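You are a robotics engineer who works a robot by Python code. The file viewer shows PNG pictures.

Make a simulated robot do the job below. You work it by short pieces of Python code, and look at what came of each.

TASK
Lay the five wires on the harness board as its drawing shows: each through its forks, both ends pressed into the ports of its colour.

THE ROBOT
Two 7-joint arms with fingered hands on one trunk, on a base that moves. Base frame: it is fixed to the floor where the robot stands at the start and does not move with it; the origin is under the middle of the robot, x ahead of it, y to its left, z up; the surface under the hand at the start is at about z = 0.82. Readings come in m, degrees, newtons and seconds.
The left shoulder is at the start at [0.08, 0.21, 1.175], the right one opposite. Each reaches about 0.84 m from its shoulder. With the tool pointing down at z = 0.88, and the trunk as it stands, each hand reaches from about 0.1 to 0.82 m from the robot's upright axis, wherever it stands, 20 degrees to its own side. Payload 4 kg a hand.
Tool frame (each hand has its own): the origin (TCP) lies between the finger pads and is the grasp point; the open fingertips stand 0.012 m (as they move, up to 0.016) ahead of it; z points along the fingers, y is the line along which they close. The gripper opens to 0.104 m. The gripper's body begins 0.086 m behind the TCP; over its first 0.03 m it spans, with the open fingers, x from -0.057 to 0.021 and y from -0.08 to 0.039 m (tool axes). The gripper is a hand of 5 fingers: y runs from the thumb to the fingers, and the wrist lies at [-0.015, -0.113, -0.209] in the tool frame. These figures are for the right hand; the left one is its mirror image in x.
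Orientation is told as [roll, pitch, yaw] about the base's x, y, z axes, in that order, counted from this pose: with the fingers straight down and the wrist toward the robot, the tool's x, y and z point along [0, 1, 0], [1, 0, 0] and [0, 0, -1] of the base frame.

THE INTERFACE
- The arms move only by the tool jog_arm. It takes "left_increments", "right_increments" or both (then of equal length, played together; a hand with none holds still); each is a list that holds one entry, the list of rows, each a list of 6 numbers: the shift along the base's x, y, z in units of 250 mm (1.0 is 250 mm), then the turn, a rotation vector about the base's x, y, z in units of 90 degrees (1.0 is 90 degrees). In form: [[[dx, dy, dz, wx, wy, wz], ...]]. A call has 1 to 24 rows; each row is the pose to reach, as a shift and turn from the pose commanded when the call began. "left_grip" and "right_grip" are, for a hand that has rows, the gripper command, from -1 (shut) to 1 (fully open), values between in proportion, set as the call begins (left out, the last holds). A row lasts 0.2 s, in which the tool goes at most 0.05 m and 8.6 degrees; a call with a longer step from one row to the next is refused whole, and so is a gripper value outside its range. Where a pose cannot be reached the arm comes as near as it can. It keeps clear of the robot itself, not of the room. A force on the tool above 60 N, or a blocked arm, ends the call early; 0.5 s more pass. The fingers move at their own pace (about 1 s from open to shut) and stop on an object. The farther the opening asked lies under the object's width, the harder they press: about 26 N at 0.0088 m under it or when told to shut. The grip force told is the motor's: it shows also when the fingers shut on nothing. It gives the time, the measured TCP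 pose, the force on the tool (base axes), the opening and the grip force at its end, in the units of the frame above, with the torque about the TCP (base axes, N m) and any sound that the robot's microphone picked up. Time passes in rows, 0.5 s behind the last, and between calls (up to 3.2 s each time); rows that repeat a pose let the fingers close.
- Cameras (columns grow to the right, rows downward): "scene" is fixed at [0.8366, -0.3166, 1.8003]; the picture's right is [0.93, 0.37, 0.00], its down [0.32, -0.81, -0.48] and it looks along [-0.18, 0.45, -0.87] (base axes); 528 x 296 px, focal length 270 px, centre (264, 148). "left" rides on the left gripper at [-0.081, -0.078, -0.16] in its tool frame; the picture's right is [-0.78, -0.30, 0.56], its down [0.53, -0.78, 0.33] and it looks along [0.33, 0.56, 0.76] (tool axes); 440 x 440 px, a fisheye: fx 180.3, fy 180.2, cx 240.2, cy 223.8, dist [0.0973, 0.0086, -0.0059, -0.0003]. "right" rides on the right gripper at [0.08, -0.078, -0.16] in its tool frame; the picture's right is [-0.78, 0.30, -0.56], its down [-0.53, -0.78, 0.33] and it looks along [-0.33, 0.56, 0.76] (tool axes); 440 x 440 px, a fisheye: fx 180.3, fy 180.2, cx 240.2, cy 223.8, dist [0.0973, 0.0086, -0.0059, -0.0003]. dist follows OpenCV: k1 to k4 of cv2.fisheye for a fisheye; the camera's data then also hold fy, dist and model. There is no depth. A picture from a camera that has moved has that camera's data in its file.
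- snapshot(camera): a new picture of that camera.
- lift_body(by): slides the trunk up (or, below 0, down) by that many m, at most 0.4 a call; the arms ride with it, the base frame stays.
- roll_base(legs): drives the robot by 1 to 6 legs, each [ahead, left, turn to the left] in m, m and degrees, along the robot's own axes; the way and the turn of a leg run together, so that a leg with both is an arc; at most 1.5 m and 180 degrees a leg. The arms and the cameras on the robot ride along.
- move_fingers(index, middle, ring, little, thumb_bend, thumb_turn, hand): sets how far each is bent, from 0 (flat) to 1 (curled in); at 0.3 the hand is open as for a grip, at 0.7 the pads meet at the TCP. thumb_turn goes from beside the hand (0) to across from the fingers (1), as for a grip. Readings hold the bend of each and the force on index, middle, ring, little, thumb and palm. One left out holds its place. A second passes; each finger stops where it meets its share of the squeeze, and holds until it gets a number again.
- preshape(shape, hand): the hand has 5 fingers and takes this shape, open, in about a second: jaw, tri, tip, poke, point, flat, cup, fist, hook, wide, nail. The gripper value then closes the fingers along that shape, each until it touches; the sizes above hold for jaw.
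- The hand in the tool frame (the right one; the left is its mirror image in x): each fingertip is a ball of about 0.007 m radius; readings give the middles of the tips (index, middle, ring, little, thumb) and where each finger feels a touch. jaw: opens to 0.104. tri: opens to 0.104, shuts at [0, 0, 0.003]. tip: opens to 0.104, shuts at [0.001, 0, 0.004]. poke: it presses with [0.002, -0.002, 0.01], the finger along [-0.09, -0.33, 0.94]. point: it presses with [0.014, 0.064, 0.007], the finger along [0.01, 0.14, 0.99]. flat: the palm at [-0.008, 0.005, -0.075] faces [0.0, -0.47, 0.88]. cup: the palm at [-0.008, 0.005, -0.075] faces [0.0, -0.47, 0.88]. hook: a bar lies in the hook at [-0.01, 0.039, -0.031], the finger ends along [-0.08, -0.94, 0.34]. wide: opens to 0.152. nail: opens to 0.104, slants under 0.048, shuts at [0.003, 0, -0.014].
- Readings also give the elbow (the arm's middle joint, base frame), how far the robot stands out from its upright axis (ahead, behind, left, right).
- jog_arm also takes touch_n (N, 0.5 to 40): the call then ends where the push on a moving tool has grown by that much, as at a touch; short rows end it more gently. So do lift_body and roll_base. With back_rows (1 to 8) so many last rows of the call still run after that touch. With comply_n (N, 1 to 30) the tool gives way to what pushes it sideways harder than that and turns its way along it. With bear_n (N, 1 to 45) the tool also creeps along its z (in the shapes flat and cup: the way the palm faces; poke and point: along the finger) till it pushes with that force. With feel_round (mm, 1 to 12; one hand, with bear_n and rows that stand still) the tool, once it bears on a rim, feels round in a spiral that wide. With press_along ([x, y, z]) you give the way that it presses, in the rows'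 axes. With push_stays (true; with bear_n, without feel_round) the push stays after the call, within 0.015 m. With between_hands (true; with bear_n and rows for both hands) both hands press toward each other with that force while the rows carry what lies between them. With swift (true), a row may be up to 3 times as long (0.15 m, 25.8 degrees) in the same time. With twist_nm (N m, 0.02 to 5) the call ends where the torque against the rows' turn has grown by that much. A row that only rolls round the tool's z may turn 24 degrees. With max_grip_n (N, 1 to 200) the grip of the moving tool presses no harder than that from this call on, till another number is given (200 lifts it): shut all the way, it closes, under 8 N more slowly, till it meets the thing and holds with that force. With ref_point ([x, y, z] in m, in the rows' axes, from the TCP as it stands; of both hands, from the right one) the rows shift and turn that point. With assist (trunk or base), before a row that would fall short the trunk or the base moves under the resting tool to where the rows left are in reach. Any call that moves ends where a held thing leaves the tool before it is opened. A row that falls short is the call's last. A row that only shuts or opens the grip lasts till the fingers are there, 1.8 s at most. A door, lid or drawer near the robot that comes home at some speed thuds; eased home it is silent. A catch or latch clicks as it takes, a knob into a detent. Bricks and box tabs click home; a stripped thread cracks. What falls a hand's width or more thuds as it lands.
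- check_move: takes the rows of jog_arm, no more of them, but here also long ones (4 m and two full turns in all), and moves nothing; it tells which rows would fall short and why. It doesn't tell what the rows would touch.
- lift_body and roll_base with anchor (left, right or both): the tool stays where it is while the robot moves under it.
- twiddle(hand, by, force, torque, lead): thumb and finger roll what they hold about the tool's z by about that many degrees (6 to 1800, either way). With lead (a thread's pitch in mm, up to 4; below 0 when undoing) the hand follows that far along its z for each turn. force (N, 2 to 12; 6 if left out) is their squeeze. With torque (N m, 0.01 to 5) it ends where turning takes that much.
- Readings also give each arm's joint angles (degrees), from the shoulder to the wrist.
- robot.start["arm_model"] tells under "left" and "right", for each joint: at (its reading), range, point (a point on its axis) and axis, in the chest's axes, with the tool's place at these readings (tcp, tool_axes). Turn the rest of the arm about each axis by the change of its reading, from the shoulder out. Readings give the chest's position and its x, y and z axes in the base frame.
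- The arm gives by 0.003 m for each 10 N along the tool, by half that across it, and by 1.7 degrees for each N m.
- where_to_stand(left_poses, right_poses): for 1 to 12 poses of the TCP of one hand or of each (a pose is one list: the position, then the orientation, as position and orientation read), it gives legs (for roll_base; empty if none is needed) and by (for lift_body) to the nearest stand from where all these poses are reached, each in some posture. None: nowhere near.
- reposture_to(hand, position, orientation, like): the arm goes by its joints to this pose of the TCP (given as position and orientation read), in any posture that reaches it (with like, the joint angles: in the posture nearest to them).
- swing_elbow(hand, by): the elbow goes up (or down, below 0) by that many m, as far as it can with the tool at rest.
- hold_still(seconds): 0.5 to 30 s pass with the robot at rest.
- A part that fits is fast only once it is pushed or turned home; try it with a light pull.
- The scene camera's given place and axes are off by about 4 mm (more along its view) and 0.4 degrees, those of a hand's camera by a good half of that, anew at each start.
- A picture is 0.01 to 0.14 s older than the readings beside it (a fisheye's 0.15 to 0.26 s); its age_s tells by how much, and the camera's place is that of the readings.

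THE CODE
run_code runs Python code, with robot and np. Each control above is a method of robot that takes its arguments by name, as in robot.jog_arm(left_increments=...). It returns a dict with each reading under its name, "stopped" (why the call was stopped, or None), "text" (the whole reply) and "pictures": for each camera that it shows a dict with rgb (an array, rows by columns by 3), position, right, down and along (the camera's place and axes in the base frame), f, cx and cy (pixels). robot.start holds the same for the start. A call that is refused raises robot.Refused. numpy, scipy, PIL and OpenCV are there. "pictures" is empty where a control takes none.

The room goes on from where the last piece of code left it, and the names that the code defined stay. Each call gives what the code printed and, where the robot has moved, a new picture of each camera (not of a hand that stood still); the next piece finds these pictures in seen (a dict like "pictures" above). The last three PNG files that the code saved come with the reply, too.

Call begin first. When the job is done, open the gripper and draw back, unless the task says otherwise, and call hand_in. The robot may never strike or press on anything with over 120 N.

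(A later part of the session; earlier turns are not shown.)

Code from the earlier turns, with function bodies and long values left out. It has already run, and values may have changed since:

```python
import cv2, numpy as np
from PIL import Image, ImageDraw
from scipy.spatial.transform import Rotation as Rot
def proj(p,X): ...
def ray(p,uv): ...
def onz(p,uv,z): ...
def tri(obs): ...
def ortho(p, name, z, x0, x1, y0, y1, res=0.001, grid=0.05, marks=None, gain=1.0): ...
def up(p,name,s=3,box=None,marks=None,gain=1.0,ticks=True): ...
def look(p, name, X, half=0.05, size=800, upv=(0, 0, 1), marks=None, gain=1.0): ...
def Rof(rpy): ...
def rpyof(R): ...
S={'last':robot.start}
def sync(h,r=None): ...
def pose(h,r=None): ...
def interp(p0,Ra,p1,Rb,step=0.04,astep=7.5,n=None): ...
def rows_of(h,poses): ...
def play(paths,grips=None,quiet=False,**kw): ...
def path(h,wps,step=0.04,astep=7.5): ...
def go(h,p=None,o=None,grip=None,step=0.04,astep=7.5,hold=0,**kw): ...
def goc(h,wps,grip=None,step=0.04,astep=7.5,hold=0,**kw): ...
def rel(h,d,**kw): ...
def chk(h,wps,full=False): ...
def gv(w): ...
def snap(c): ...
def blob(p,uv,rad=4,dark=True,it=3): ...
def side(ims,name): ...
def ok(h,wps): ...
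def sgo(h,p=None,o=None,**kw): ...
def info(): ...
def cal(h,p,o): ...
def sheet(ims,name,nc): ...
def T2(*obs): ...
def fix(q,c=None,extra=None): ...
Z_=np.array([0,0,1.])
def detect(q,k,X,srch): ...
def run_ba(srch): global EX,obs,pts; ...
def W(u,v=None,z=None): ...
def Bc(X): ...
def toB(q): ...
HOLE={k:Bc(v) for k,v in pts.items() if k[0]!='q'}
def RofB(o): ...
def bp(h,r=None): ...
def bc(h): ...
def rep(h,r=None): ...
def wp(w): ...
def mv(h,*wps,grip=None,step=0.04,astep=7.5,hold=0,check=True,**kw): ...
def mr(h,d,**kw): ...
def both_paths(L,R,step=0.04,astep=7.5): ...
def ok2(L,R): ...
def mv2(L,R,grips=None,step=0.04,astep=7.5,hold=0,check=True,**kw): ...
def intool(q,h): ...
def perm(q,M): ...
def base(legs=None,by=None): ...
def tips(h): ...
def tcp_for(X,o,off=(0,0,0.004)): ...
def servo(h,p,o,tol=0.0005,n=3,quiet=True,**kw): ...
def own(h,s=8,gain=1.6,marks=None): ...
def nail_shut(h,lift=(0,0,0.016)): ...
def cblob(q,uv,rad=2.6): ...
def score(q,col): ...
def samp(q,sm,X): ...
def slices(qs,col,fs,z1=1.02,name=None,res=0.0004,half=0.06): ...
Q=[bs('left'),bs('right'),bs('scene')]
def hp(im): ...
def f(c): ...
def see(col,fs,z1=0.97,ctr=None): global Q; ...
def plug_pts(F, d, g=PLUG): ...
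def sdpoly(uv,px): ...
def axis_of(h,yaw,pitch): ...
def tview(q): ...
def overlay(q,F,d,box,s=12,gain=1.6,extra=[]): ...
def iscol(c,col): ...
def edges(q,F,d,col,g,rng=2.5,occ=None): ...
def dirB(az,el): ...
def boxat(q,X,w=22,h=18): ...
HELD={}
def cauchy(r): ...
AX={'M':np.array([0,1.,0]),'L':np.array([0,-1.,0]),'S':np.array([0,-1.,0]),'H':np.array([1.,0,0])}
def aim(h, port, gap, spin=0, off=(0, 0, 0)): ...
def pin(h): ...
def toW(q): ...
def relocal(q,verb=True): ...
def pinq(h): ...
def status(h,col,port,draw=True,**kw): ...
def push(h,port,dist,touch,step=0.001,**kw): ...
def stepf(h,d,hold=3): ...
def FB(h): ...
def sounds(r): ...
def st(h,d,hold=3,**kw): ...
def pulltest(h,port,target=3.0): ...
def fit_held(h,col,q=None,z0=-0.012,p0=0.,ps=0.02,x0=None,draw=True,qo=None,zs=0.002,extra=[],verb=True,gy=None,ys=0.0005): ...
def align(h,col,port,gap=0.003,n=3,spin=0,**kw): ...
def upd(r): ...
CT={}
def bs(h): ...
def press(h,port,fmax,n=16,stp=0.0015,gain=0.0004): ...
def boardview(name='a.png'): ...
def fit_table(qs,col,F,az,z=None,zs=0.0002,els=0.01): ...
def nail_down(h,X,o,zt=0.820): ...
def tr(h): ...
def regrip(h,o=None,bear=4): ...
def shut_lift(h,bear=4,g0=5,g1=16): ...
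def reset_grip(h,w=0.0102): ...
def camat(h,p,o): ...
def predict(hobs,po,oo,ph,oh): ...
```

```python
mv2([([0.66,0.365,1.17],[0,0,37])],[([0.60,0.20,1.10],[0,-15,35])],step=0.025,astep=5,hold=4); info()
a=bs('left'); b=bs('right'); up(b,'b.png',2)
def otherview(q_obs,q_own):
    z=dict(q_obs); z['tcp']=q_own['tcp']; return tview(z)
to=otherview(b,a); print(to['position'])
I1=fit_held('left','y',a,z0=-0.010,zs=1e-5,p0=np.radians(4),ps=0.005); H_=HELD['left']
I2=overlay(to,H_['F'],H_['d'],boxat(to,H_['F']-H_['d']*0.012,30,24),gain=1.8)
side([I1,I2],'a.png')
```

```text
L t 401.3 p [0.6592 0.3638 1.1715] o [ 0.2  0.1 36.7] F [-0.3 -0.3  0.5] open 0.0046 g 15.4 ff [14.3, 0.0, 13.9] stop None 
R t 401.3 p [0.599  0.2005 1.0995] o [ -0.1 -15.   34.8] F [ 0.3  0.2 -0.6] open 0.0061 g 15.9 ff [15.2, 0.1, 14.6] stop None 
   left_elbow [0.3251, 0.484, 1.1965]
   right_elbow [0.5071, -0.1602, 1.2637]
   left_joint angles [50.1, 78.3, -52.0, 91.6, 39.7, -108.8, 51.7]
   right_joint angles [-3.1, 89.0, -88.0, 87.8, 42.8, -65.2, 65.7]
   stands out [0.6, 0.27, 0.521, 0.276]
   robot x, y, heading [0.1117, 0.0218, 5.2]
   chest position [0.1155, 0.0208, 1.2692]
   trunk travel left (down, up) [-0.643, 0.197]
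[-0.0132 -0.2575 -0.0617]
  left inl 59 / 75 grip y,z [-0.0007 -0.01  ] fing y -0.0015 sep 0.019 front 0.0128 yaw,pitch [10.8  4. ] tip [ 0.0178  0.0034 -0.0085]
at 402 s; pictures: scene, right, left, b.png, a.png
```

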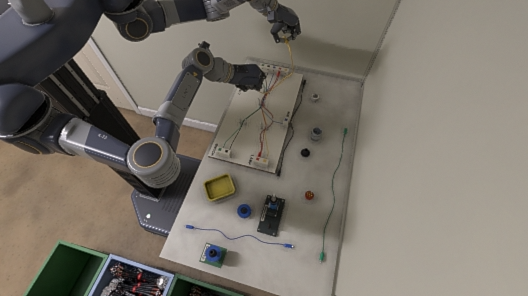

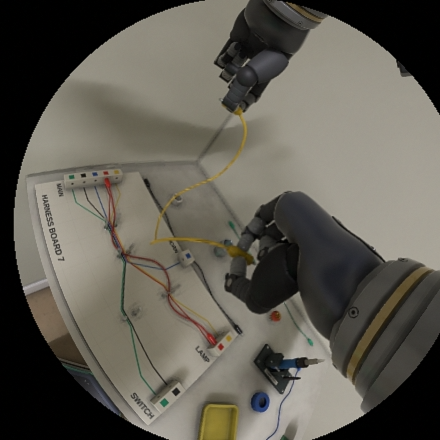

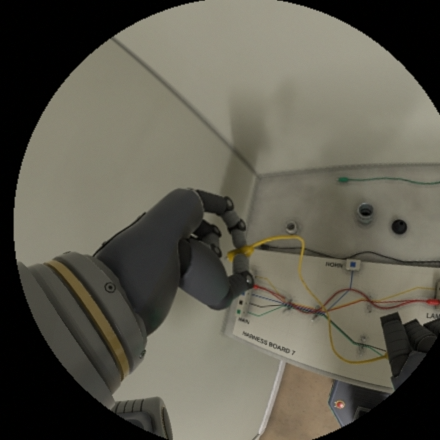

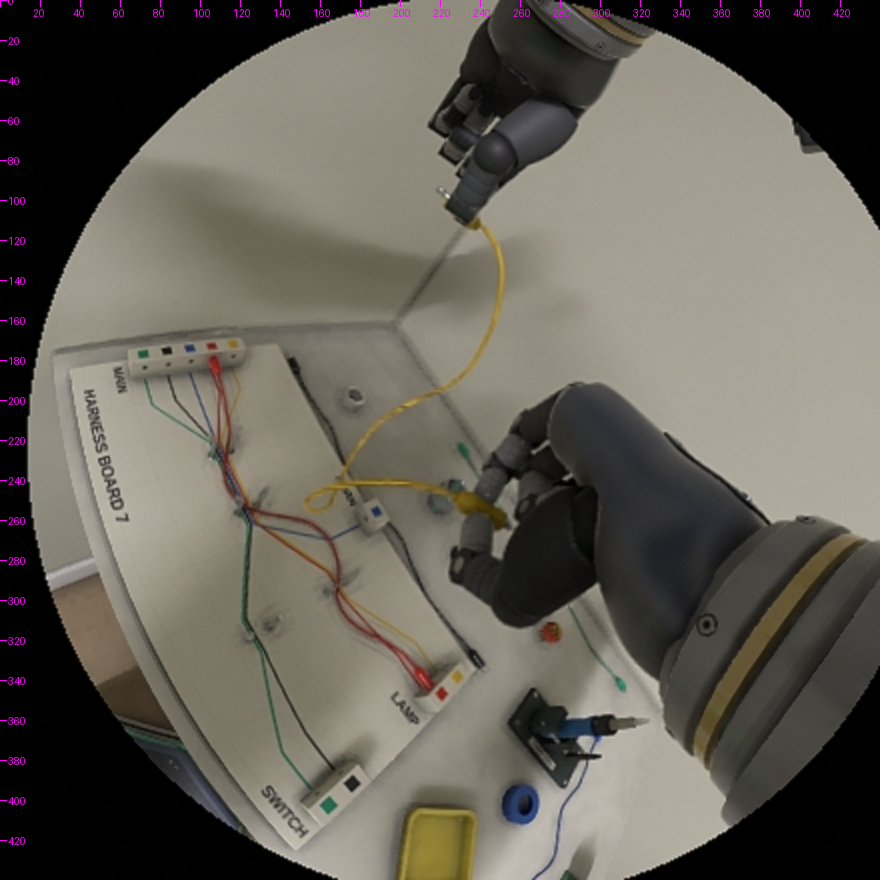

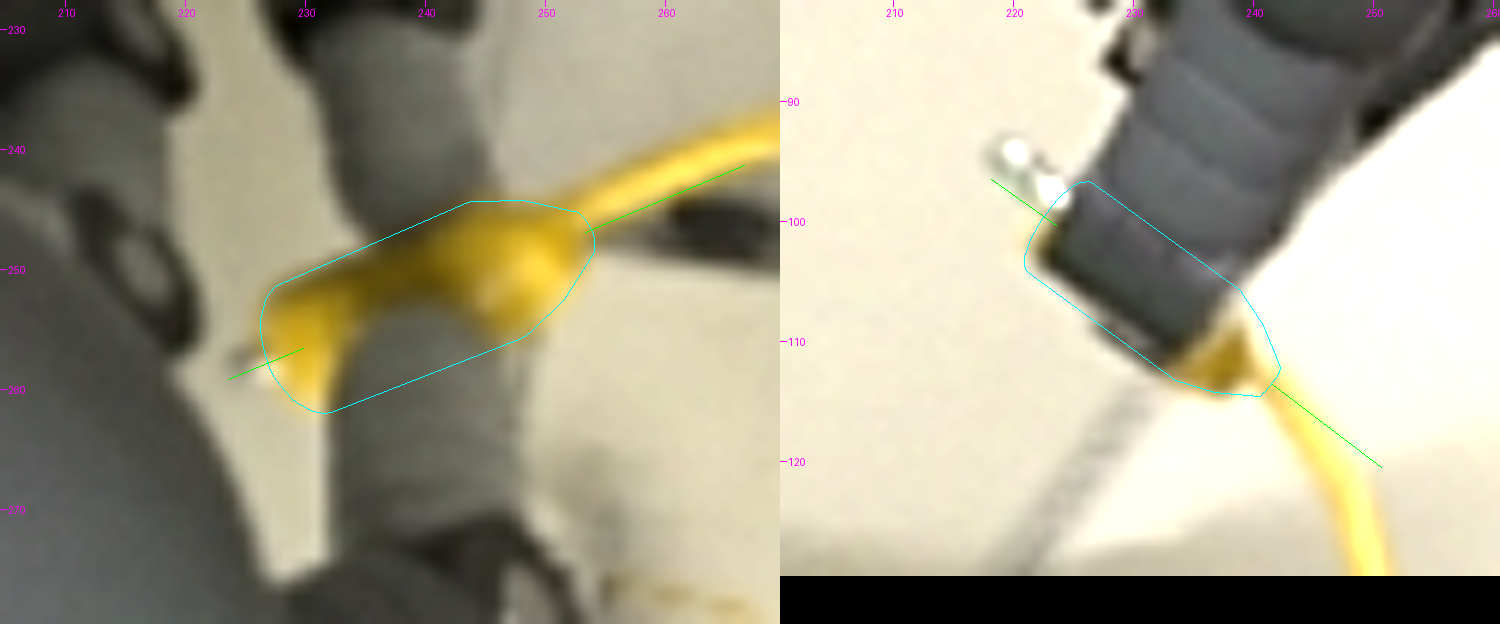

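```python
tl=tview(a)
tipL,r1=tri([(tl,(223.7,258.5)),(to,(218.5,93.2))]); rootL,r2=tri([(tl,(253,245.5)),(to,(240,112.3))]); d=tipL-rootL
print(tipL,rootL,r1,r2,np.linalg.norm(d),'pitch',np.degrees(np.arcsin(d[2]/np.linalg.norm(d))),'yaw',np.degrees(np.arctan2(d[1],d[0])))
mv2([([0.64,0.42,1.13],[0,0,0]),([0.60,0.36,1.10],[0,-15,-35])],[([0.63,0.14,1.13],[0,0,0]),([0.66,0.195,1.17],[0,0,-37])],step=0.025,astep=5,hold=4); info()
a=bs('left'); b=bs('right'); up(a,'b.png',2)
to=otherview(a,b); print(to['position'])
I1=fit_held('right','y',b,z0=-0.014,zs=1e-5,p0=np.radians(12),ps=0.005); H_=HELD['right']
I2=overlay(to,H_['F'],H_['d'],boxat(to,H_['F']-H_['d']*0.012,30,24),gain=1.5)
side([I1,I2],'a.png')
```

```text
[ 0.0182  0.0031 -0.0112] [-0.0189 -0.0015 -0.0102] [[-1.9, 0.6], [0.6, 1.5]] [[-1.2, 0.3], [0.4, 0.8]] 0.037351827845780276 pitch -1.533531870742923 yaw 7.105644715483554
L t 408.7 p [0.5999 0.3595 1.1006] o [ -0.1 -15.2 -34.8] F [ 0.7 -1.5 -0.8] open 0.0045 g 15.6 ff [14.1, 0.0, 14.1] stop None 
R t 408.7 p [0.6583 0.1945 1.1688] o [  0.   -0.2 -37. ] F [ 0.3  0.6 -0.5] open 0.0059 g 15.8 ff [15.0, 0.0, 14.5] stop None 
   left_elbow [0.2047, 0.4633, 1.0743]
   right_elbow [0.4219, 0.0218, 1.3216]
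   left_joint angles [73.6, 52.7, -45.0, 96.8, 79.4, -86.6, -32.3]
   right_joint angles [-42.9, 100.5, -85.1, 16.6, 50.4, -102.8, 88.3]
   stands out [0.593, 0.27, 0.509, 0.299]
   robot x, y, heading [0.1117, 0.0218, 5.2]
   chest position [0.1146, 0.0233, 1.2674]
   trunk travel left (down, up) [-0.643, 0.197]
[ 0.0148 -0.2596 -0.0604]
  right inl 60 / 76 grip y,z [-0.0027 -0.014 ] fing y -0.0012 sep 0.0201 front 0.0132 yaw,pitch [ 4.6 11.9] tip [-0.0182 -0.001  -0.0094]
at 409 s; pictures: scene, right, left, b.png, a.png
```

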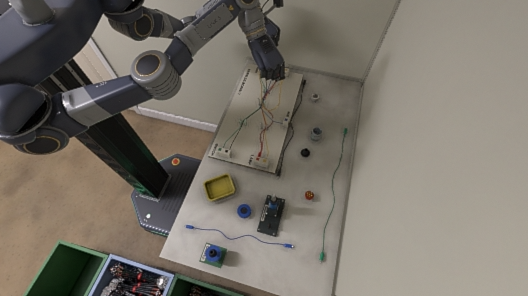

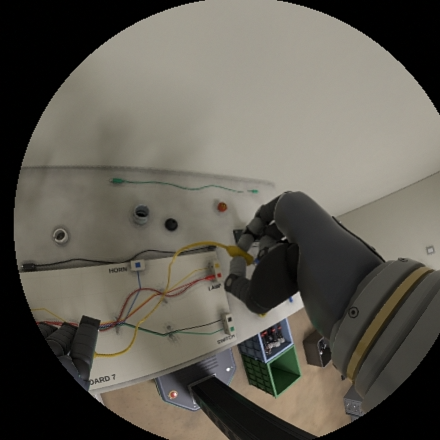

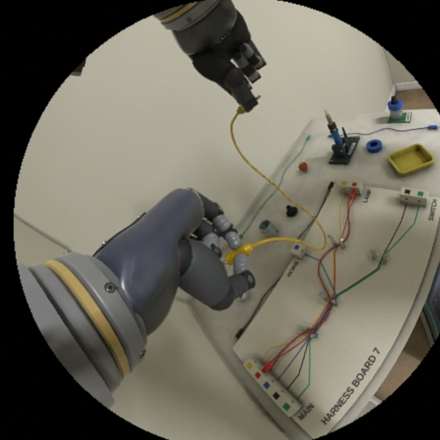

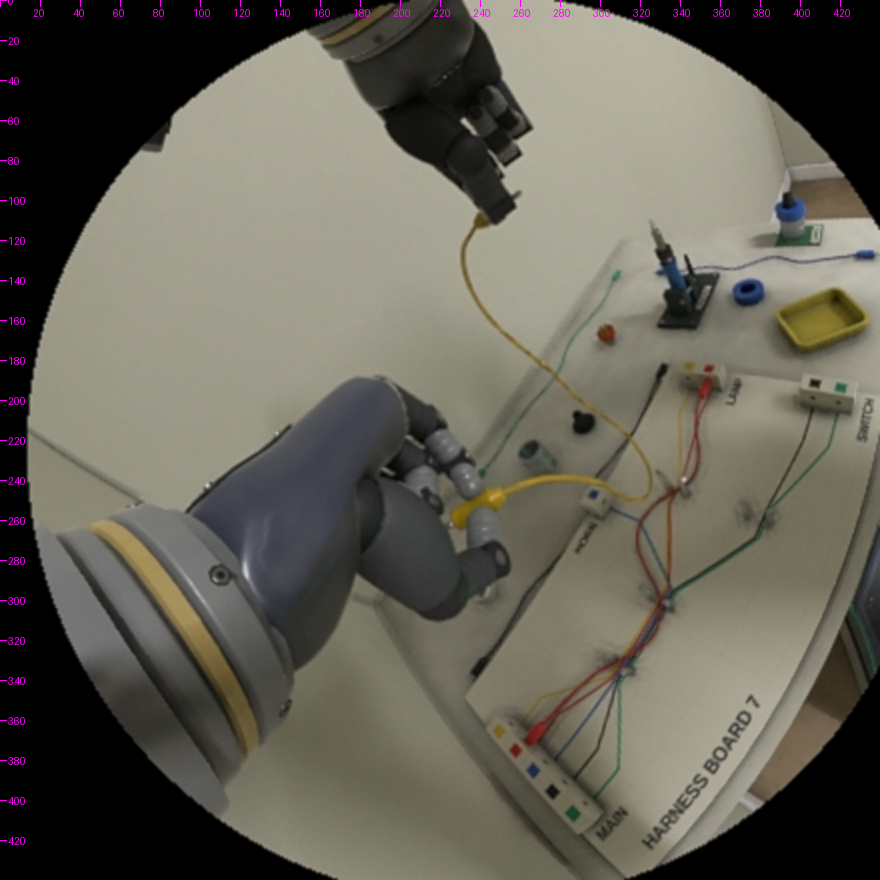

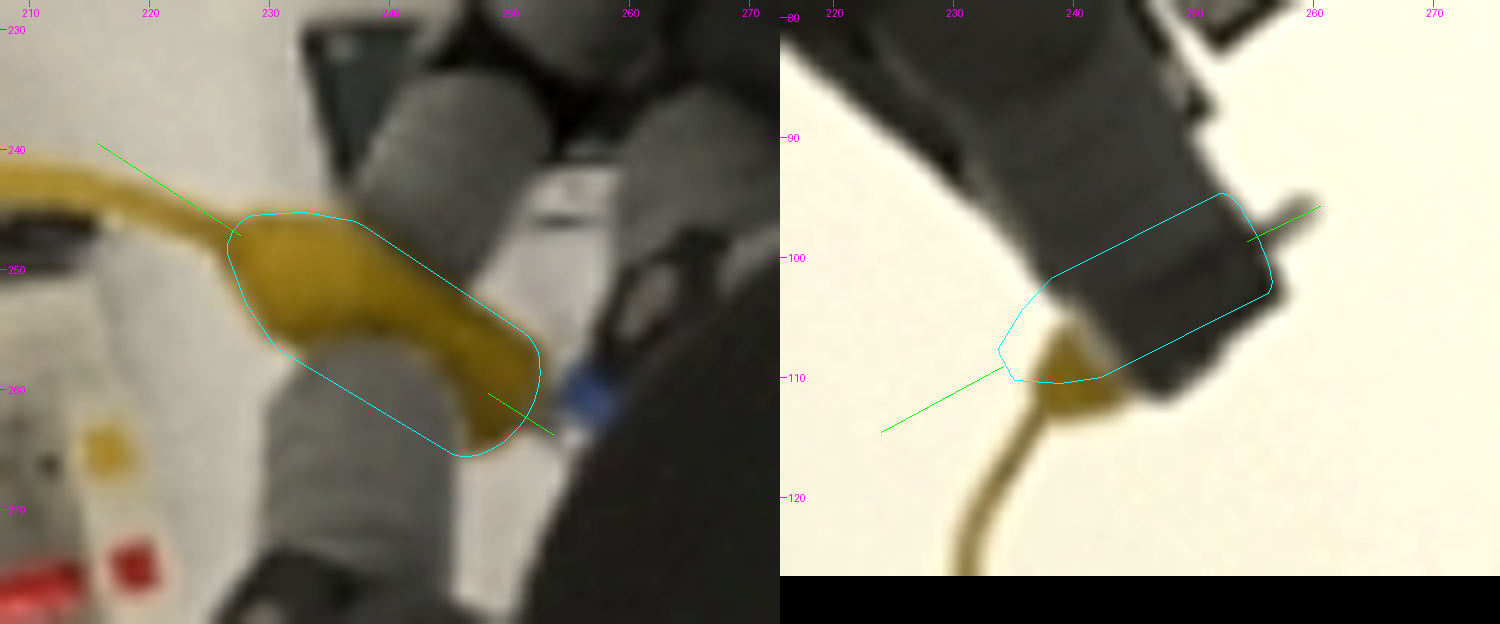

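```python
mv2([([0.58,0.44,1.08],[0,0,0]),([0.553,0.512,1.02],[0,0,10])],[([0.66,0.11,1.10],[0,0,0]),([0.675,0.03,1.02],[0,0,10])],grips={'left':-1,'right':-1},max_grip_n=12,step=0.025,astep=5,hold=2); info()
base(by=-0.05)
see('y',[1,2,3],1.0)
```

```text
L t 412.9 p [0.5525 0.5114 1.0201] o [ 0.2 -0.1 10. ] F [ 0.5 -0.2 -0.1] open 0.0046 g 12.0 ff [9.4, 0.0, 9.3] stop None 
R t 412.9 p [0.6748 0.03   1.0197] o [0.  0.  9.6] F [-0.6 -0.2 -0.9] open 0.0054 g 12.6 ff [10.4, 0.0, 10.3] stop None 
   left_elbow [0.1513, 0.455, 1.0654]
   right_elbow [0.5002, -0.2471, 1.2338]
   left_joint angles [86.2, 49.5, -52.7, 95.2, 49.8, -84.2, -7.0]
   right_joint angles [13.9, 84.0, -90.8, 83.7, 50.6, -71.1, 66.1]
   stands out [0.613, 0.27, 0.569, 0.359]
   robot x, y, heading [0.1117, 0.0218, 5.2]
   chest position [0.1144, 0.022, 1.2675]
   trunk travel left (down, up) [-0.643, 0.197]
lift None [0.1132, 0.0209, 1.2181]
at 415 s; pictures: scene, right, left, a.png, b.png
```

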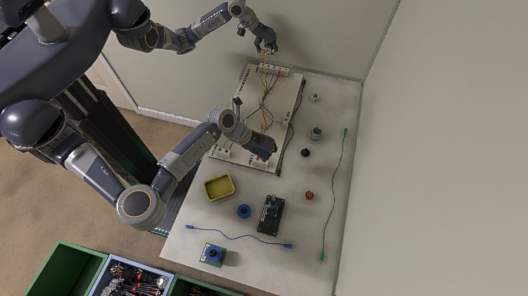

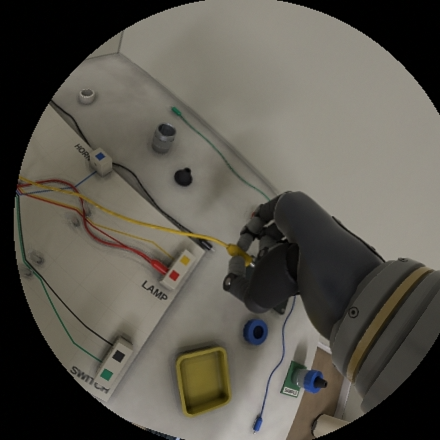

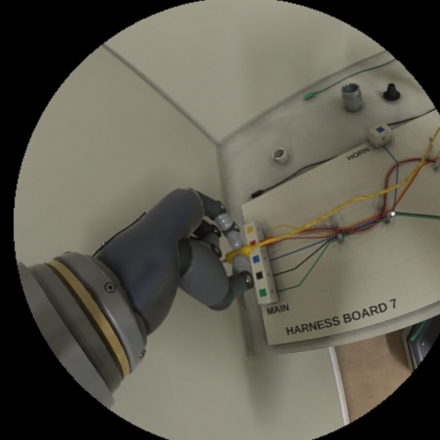

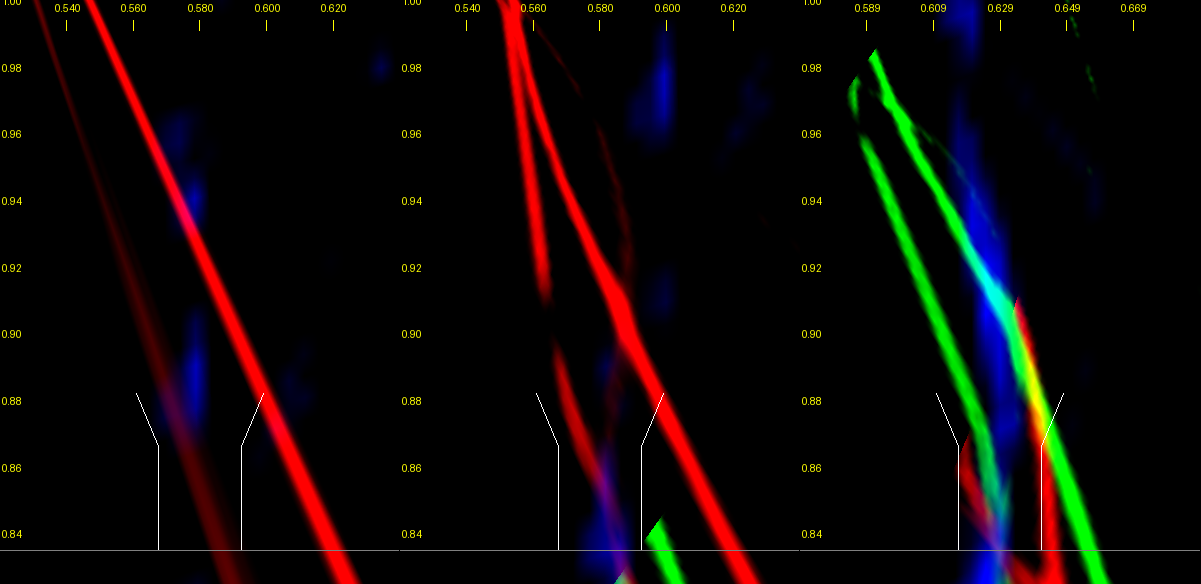

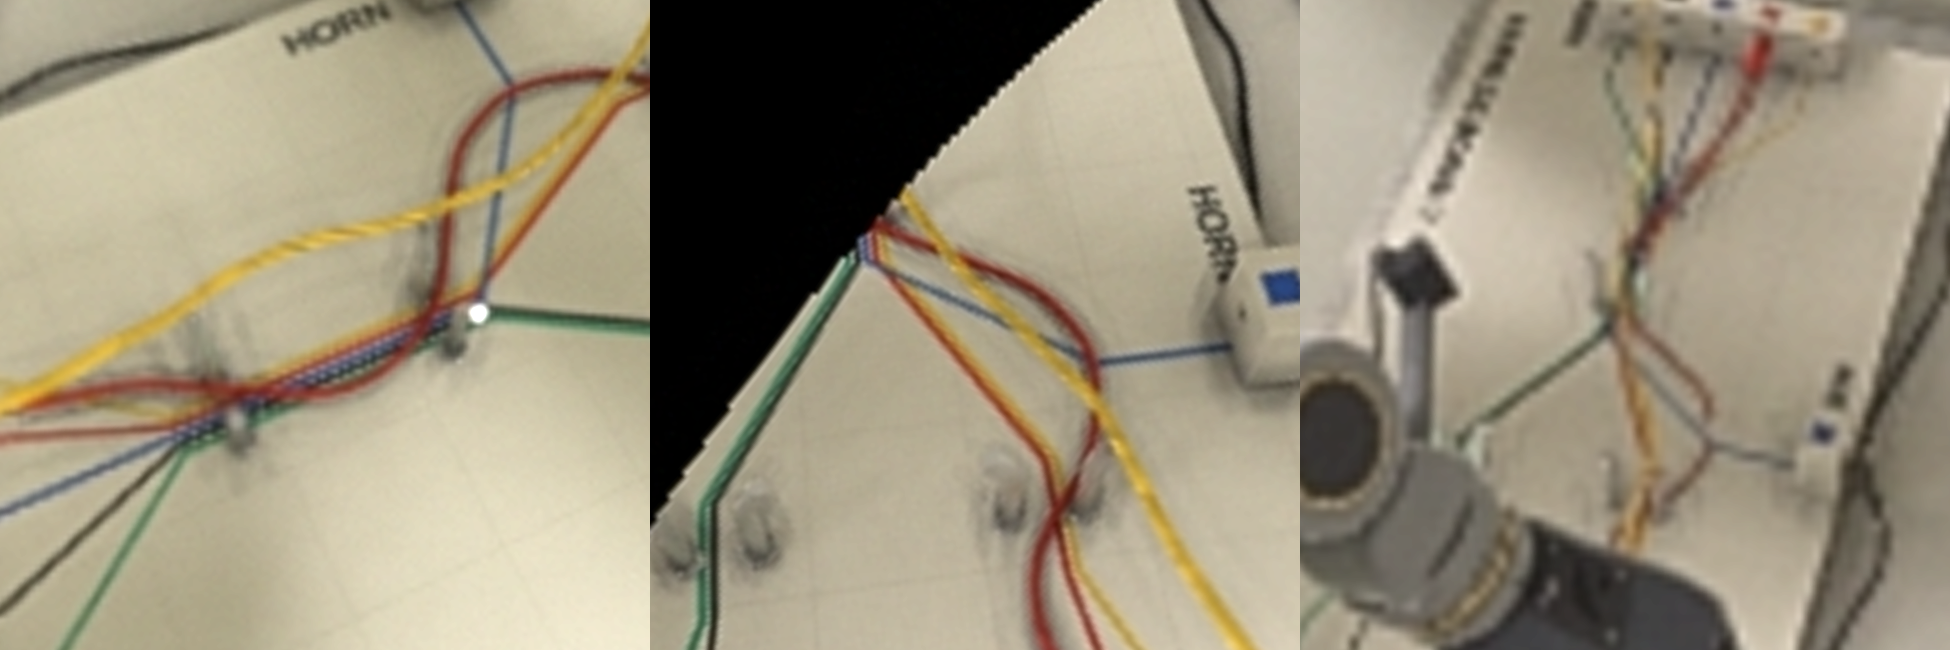

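```python
mv2([[0.550,0.511,0.965],[0.550,0.511,0.925]],[[0.670,0.03,0.965],[0.670,0.03,0.925]],step=0.01,hold=2)
see('y',[1,2,3]); Image.open('b.png').save('c.png')
mv2([([0.568,0.508,0.912],[0,0,4]),[0.568,0.505,0.875]],[([0.668,0.03,0.915],[0,0,5]),[0.668,0.03,0.90]],step=0.01,hold=3)
see('y',[1,2,3])
```

```text
L t 416.6 p [0.5513 0.5104 0.925 ] o [ 0.  0. 10.] F [-0.6 -0.2  0.6] open 0.0042 g 12.4 ff [10.1, 0.1, 9.6] stop None 
R t 416.6 p [0.671  0.0303 0.9232] o [0.  0.  9.6] F [ 0.  -0.9  0. ] open 0.0056 g 12.2 ff [11.0, 0.0, 10.8] stop None 
L t 418.8 p [0.5675 0.5042 0.8748] o [-0.1  0.3  4.1] F [-0.1 -0.1 -1.4] open 0.0045 g 12.3 ff [10.5, 0.0, 10.5] stop None 
R t 418.8 p [0.6687 0.0298 0.8986] o [-0.1  0.3  5.3] F [-0.4  0.2  0.4] open 0.0056 g 11.8 ff [10.8, 0.1, 10.6] stop None
at 419 s; pictures: scene, right, left, c.png, a.png, b.png
```

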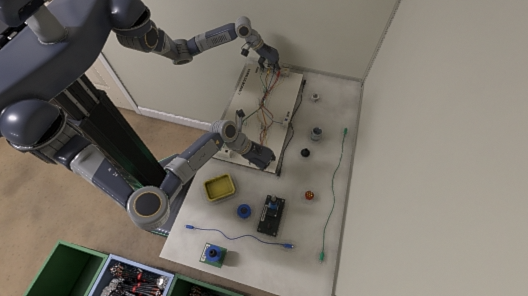

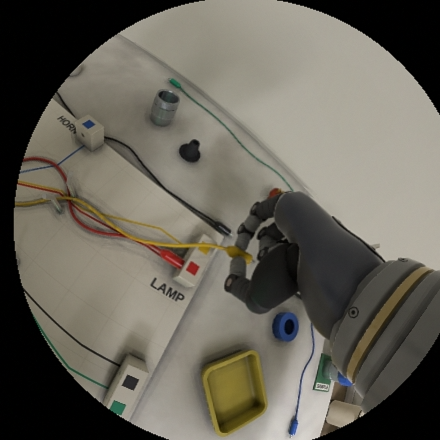

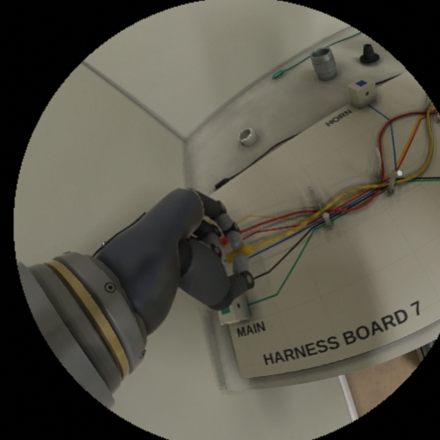

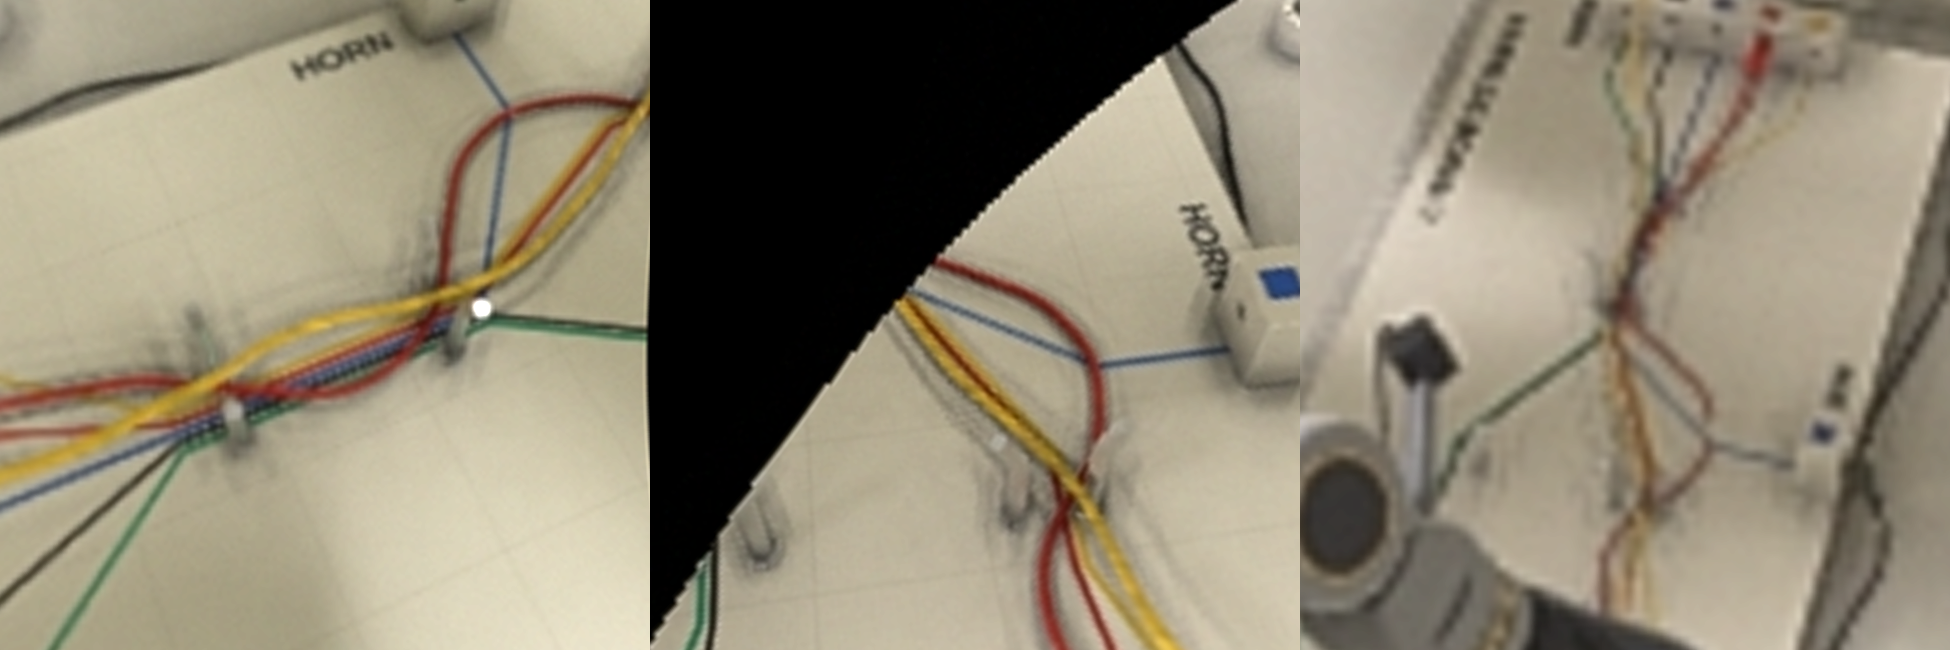

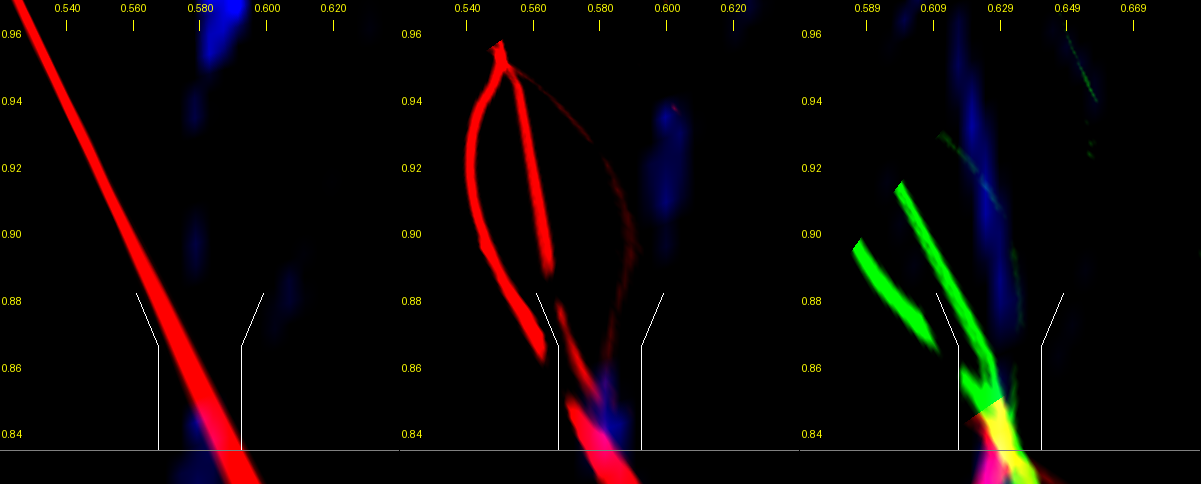

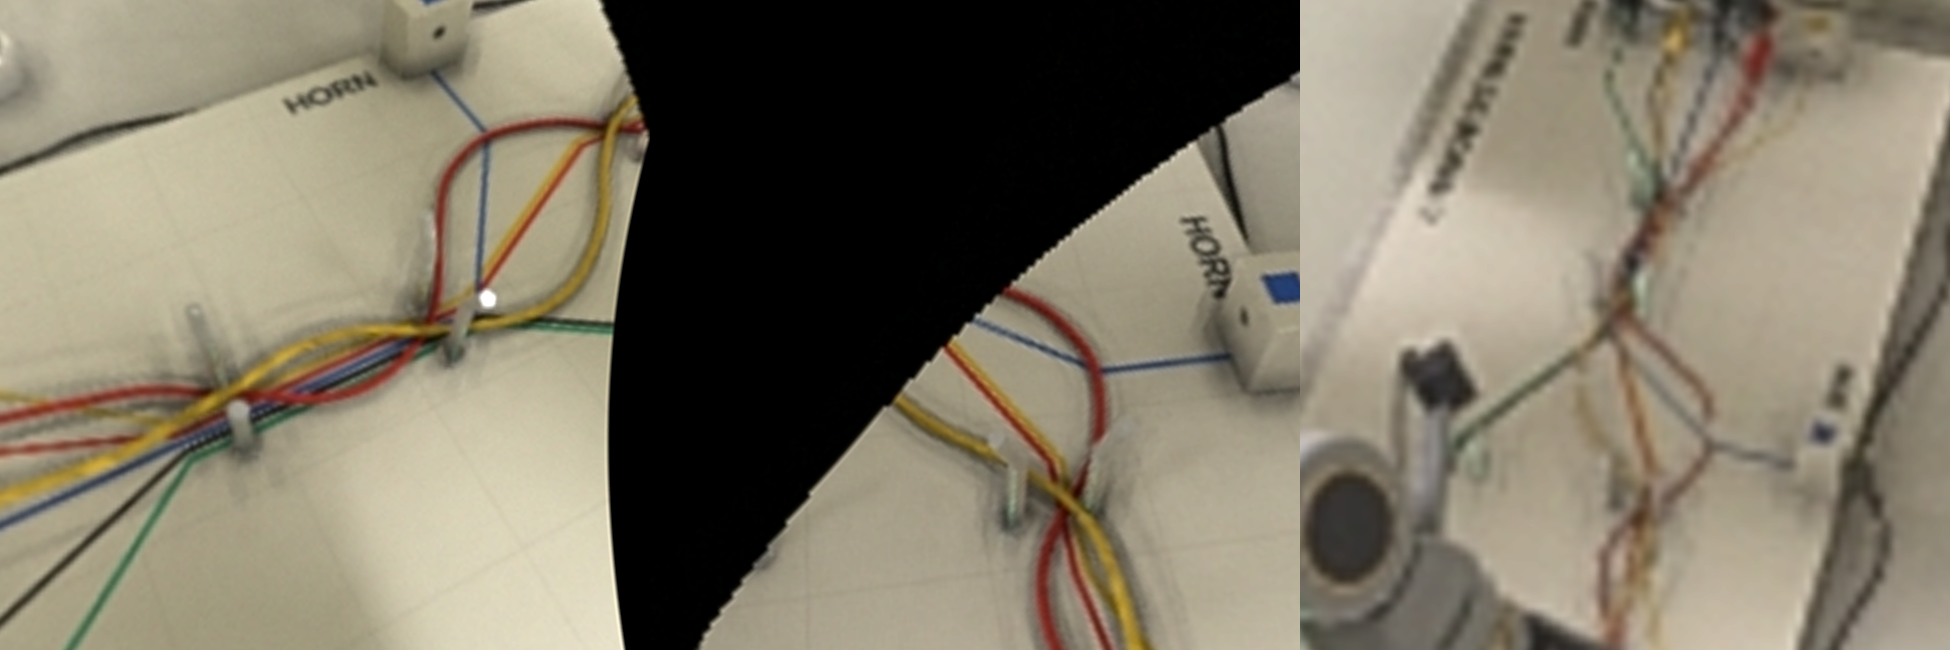

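```python
def aim(h,port,gap,spin=0,off=(0,0,0),lean=0):
    a=AX[port[0]]; H_=HELD[h]
    R=Rof([0,0,0]) if port[0]!='H' else Rof([0,0,90 if h=='right' else -90])
    R=Rot.from_rotvec(R[:,0]*np.radians(spin)).as_matrix()@R    # spin>0: index side down
    w=R@H_['d']; ax=np.cross(w,a); n=np.linalg.norm(ax)
    R=Rot.from_rotvec(ax/(n+1e-12)*np.arctan2(n,w@a)).as_matrix()@R
    R=Rot.from_rotvec(np.cross(a,Z_)*np.radians(lean)).as_matrix()@R   # lean>0: away from the block
    return (HOLE[port]-a*gap+np.asarray(off)-R@(H_['F']+H_['d']*0.009),R)
def align(h,col,port,gap=0.003,n=3,spin=0,lean=0,off=(0,0,0),**kw):
    a=AX[port[0]]
    for i in range(n+1):
        e,I=status(h,col,port,**kw); err=-a*gap+np.asarray(off)-e; lat=err-a*(err@a)
        p,R=HELD[h]['q']['tcp']; pt,Rt=aim(h,port,gap,spin,off,lean); da=np.degrees(Rot.from_matrix(Rt@R.T).magnitude())
        if (np.linalg.norm(lat)<0.0006 and abs(err@a)<0.0015 and da<3) or i==n: break
        pc,Rc=bc(h)
        if da>2.5: r=mv(h,(pc+pt-p,Rt@R.T@Rc),step=0.003,astep=2,hold=2,quiet=True,check=False,touch_n=4)
        else: r=mr(h,err,step=0.003,hold=2,quiet=True,check=False,touch_n=4)
        if r['stopped']: print('   STOP',r['stopped'][:60]); ft(h); break
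    return I
def ft(h):
    r=S['last']; print('   F',np.round(FB(h),1),'ff',r[h+'_finger forces'],'touch',r.get(h+'_touch'))
KL=dict(z0=-0.0108,zs=1e-5,p0=0,ps=0.005); KR=dict(z0=-0.0102,zs=1e-5,p0=np.radians(1),ps=0.005)
mv('left',None,grip=-1,hold=5,max_grip_n=17,quiet=True); tr('left')
fit_held('left','y',draw=False,**KL)
pl,Rl=aim('left','My',0.008,15,lean=3); print(pl,rpyof(Rl))
mv('left',[0.568,0.505,0.885],(pl+[0,0,0.03],Rl),(pl+[0,0,0.012],Rl),step=0.012,astep=4,hold=2); ft('left'); info()
fit_held('left','y',draw=False,**KL); pl,Rl=aim('left','My',0.008,15,lean=3)
r=mv('left',(pl,Rl),step=0.002,astep=1,hold=2,touch_n=3); ft('left')
e,I=status('left','y','My',**KL); I.save('a.png')
```

```text
g 17.3 touch [[-0.0038, 0.0034, -0.0092], [-0.0019, -0.0056, -0.0092]] tips [-0.0053, 0.009, -0.0143] [-0.0036, -0.0107, -0.015]
  left inl 60 / 78 grip y,z [-0.002  -0.0108] fing y -0.0008 sep 0.0197 front 0.0133 yaw,pitch [ 3.7 -0. ] tip [ 0.0188 -0.0006 -0.0108]
[0.6353 0.5105 0.8423] [ 4.0619 14.7463  4.6452]
L t 422.9 p [0.6358 0.5105 0.8522] o [ 3.8 15.1  4.6] F [-0.3 -0.1 -0.8] open 0.0042 g 17.6 ff [14.7, 0.1, 14.8] stop None 
   F [ 0.7  0.4 -0.4] ff [14.7, 0.1, 0.0, 0.0, 14.8, 0.0] touch [[-0.0039, 0.0045, -0.0092], None, None, None, [-0.0019, -0.0054, -0.0086]]
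   left_elbow [0.2436, 0.4681, 1.0392]
   right_elbow [0.4948, -0.2373, 1.1429]
   left_joint angles [64.0, 56.0, -59.0, 61.5, 46.2, -73.8, -11.6]
   right_joint angles [12.3, 75.8, -95.8, 81.0, 41.1, -68.8, 74.0]
   stands out [0.609, 0.27, 0.563, 0.351]
   robot x, y, heading [0.1117, 0.0218, 5.2]
   chest position [0.1142, 0.0211, 1.216]
   trunk travel left (down, up) [-0.593, 0.247]
  left inl 41 / 70 grip y,z [-0.0018 -0.0108] fing y -0.0008 sep 0.0197 front 0.0134 yaw,pitch [ 5.4 -0. ] tip [ 0.0188  0.0003 -0.0108]
L t 424.7 p [0.6356 0.5096 0.8414] o [ 4.3 14.7  6.3] F [ 0.1 -0.4  0.5] open 0.0042 g 17.2 ff [14.7, 0.1, 14.8] stop None 
   F [ 0.   0.1 -0.3] ff [14.7, 0.1, 0.0, 0.1, 14.8, 0.0] touch [[-0.0037, 0.0039, -0.0095], None, None, None, [-0.0015, -0.0057, -0.0086]]
  left inl 46 / 67 grip y,z [-0.0018 -0.0108] fing y -0.0008 sep 0.0197 front 0.0133 yaw,pitch [ 5.3 -0. ] tip [ 0.0187  0.0002 -0.0108]
   pin-hole [ 0.0009 -0.0089 -0.0006]
at 425 s; pictures: scene, left, a.png
```

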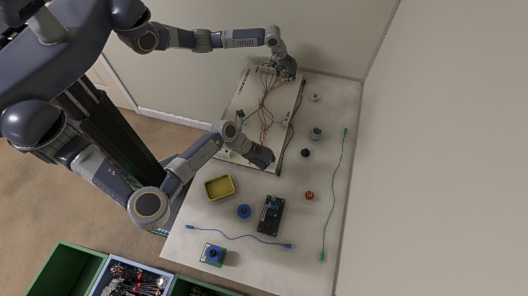

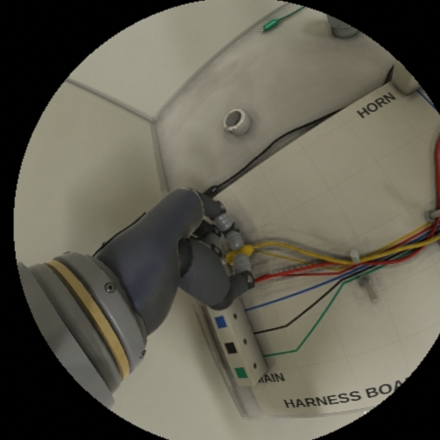

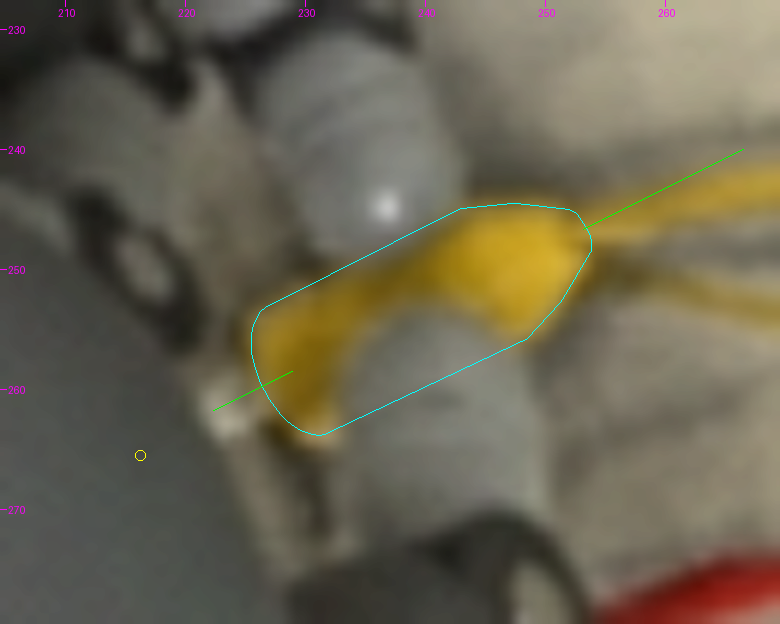

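```python
KL=dict(z0=-0.0098,zs=1e-5,p0=0,ps=0.005)
I1=align('left','y','My',spin=15,lean=3,off=(0.0004,0,0),**KL); ft('left')
r=push('left','My',0.010,3); ft('left')
e,I2=status('left','y','My',**KL); side([I1,I2],'a.png')
```

```text
left inl 43 / 61 grip y,z [-0.0014 -0.0098] fing y -0.0008 sep 0.0197 front 0.0128 yaw,pitch [ 6.5 -0. ] tip [ 0.0182  0.0011 -0.0098]
   pin-hole [ 0.0015 -0.0093 -0.0018]
  left inl 54 / 73 grip y,z [-0.0014 -0.0098] fing y -0.0008 sep 0.0197 front 0.0142 yaw,pitch [ 5.2 -0. ] tip [ 0.0196  0.0007 -0.0098]
   pin-hole [-0.0006 -0.0004 -0.0011]
  left inl 53 / 67 grip y,z [-0.0016 -0.0098] fing y -0.0008 sep 0.0197 front 0.0141 yaw,pitch [ 4.1 -0. ] tip [ 0.0195  0.0001 -0.0098]
   pin-hole [ 0.0001 -0.0033  0.0003]
   F [-0.3 -0.3  0.2] ff [14.7, 0.0, 0.0, 0.1, 14.8, 0.1] touch [[-0.0046, 0.0039, -0.0093], None, None, None, [-0.0022, -0.0054, -0.009]]
L t 429.3 p [0.6351 0.5202 0.8432] o [ 4.4 14.8  6.3] F [-0.8 -0.5  0.1] open 0.0045 g 17.1 ff [15.7, 0.0, 15.7] stop stopped in row 8 (left hand): the force on the tool changed by as much as was asked; the commanded pose now lies on the row's line, as far along as the tool got 
   F [-0.8 -0.5  0.1] ff [15.7, 0.0, 0.0, 0.0, 15.7, 0.0] touch [[-0.0045, 0.0035, -0.0106], None, None, None, [-0.0061, -0.0061, -0.0104]]
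  left inl 48 / 69 grip y,z [-0.0015 -0.0098] fing y -0.0011 sep 0.0201 front 0.0128 yaw,pitch [ 4.6 -0. ] tip [ 0.0182  0.0002 -0.0098]
   pin-hole [ 0.0002  0.0009 -0.0002]
at 429 s; pictures: scene, left, a.png
```

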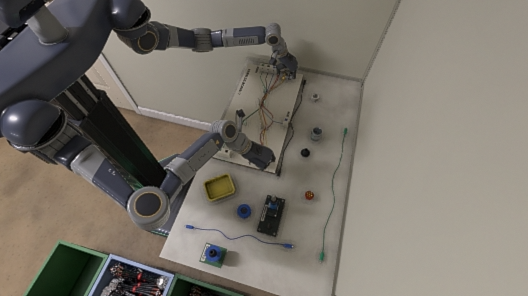

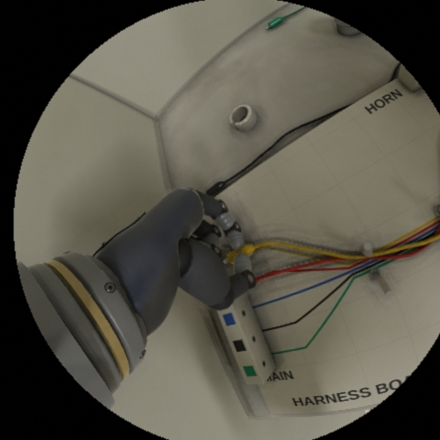

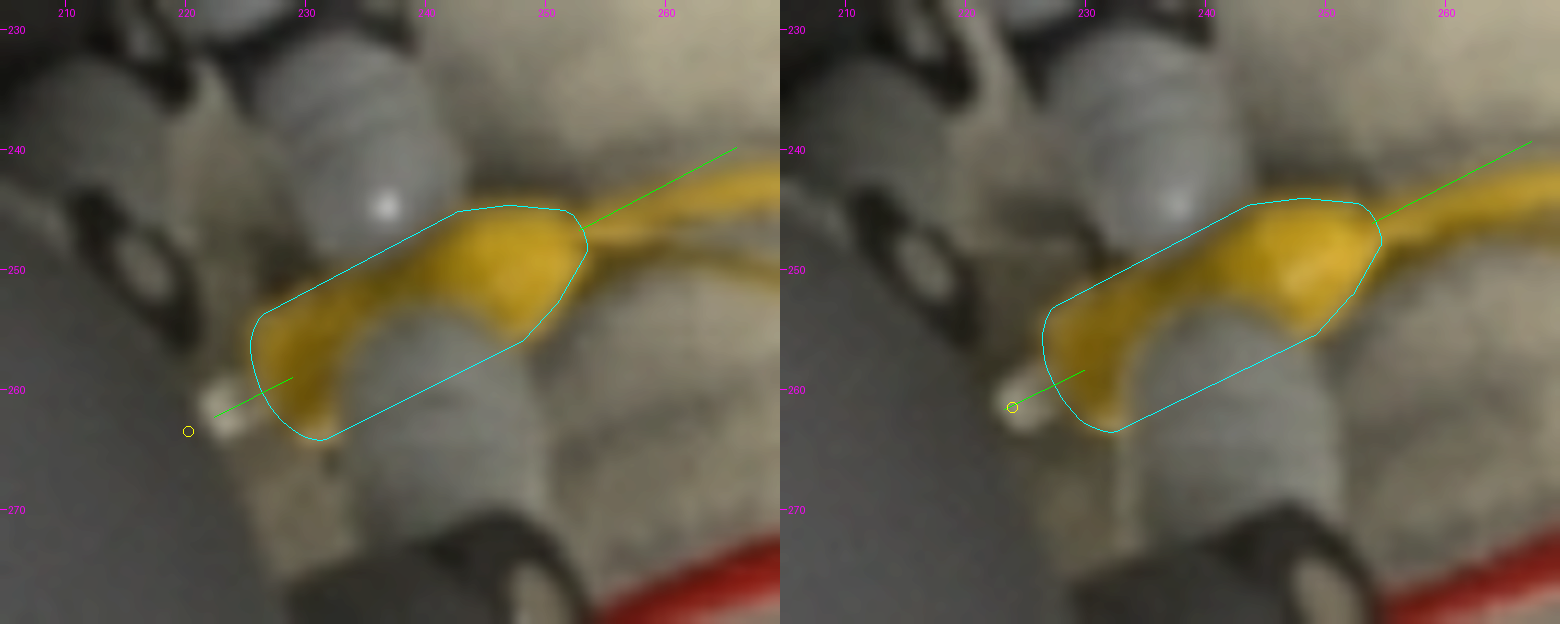

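```python
print(press('left','My',6)); ft('left')
e,I2=status('left','y','My',**KL); I2.save('a.png')
```

```text
p [0.6352 0.5203 0.8436] F [-0.7 -1.5 -1.1] open 0.0044 [] 
   p [0.635  0.5211 0.8429] F [-0.2 -3.3 -0.4] open 0.0044 [] 
   p [0.635  0.522  0.8431] F [-0.3 -4.5 -0.4] open 0.0044 [] 
   p [0.6356 0.5233 0.8446] F [-0.1 -5.6 -0.6] open 0.0044 [] 
   p [0.6352 0.5234 0.8444] F [-1.1 -7.  -0.1] open 0.0044 [] 
force
   F [-1.1 -7.  -0.1] ff [14.9, 0.0, 0.0, 0.0, 16.4, 0.0] touch [[-0.0075, 0.0048, -0.0098], None, None, None, [-0.0058, -0.0057, -0.0099]]
  left inl 51 / 68 grip y,z [-0.0016 -0.0098] fing y -0.0012 sep 0.0198 front 0.0123 yaw,pitch [ 3.6 -0. ] tip [ 0.0177 -0.0003 -0.0098]
   pin-hole [ 0.0001  0.0041 -0.0001]
at 434 s; pictures: scene, left, a.png
```

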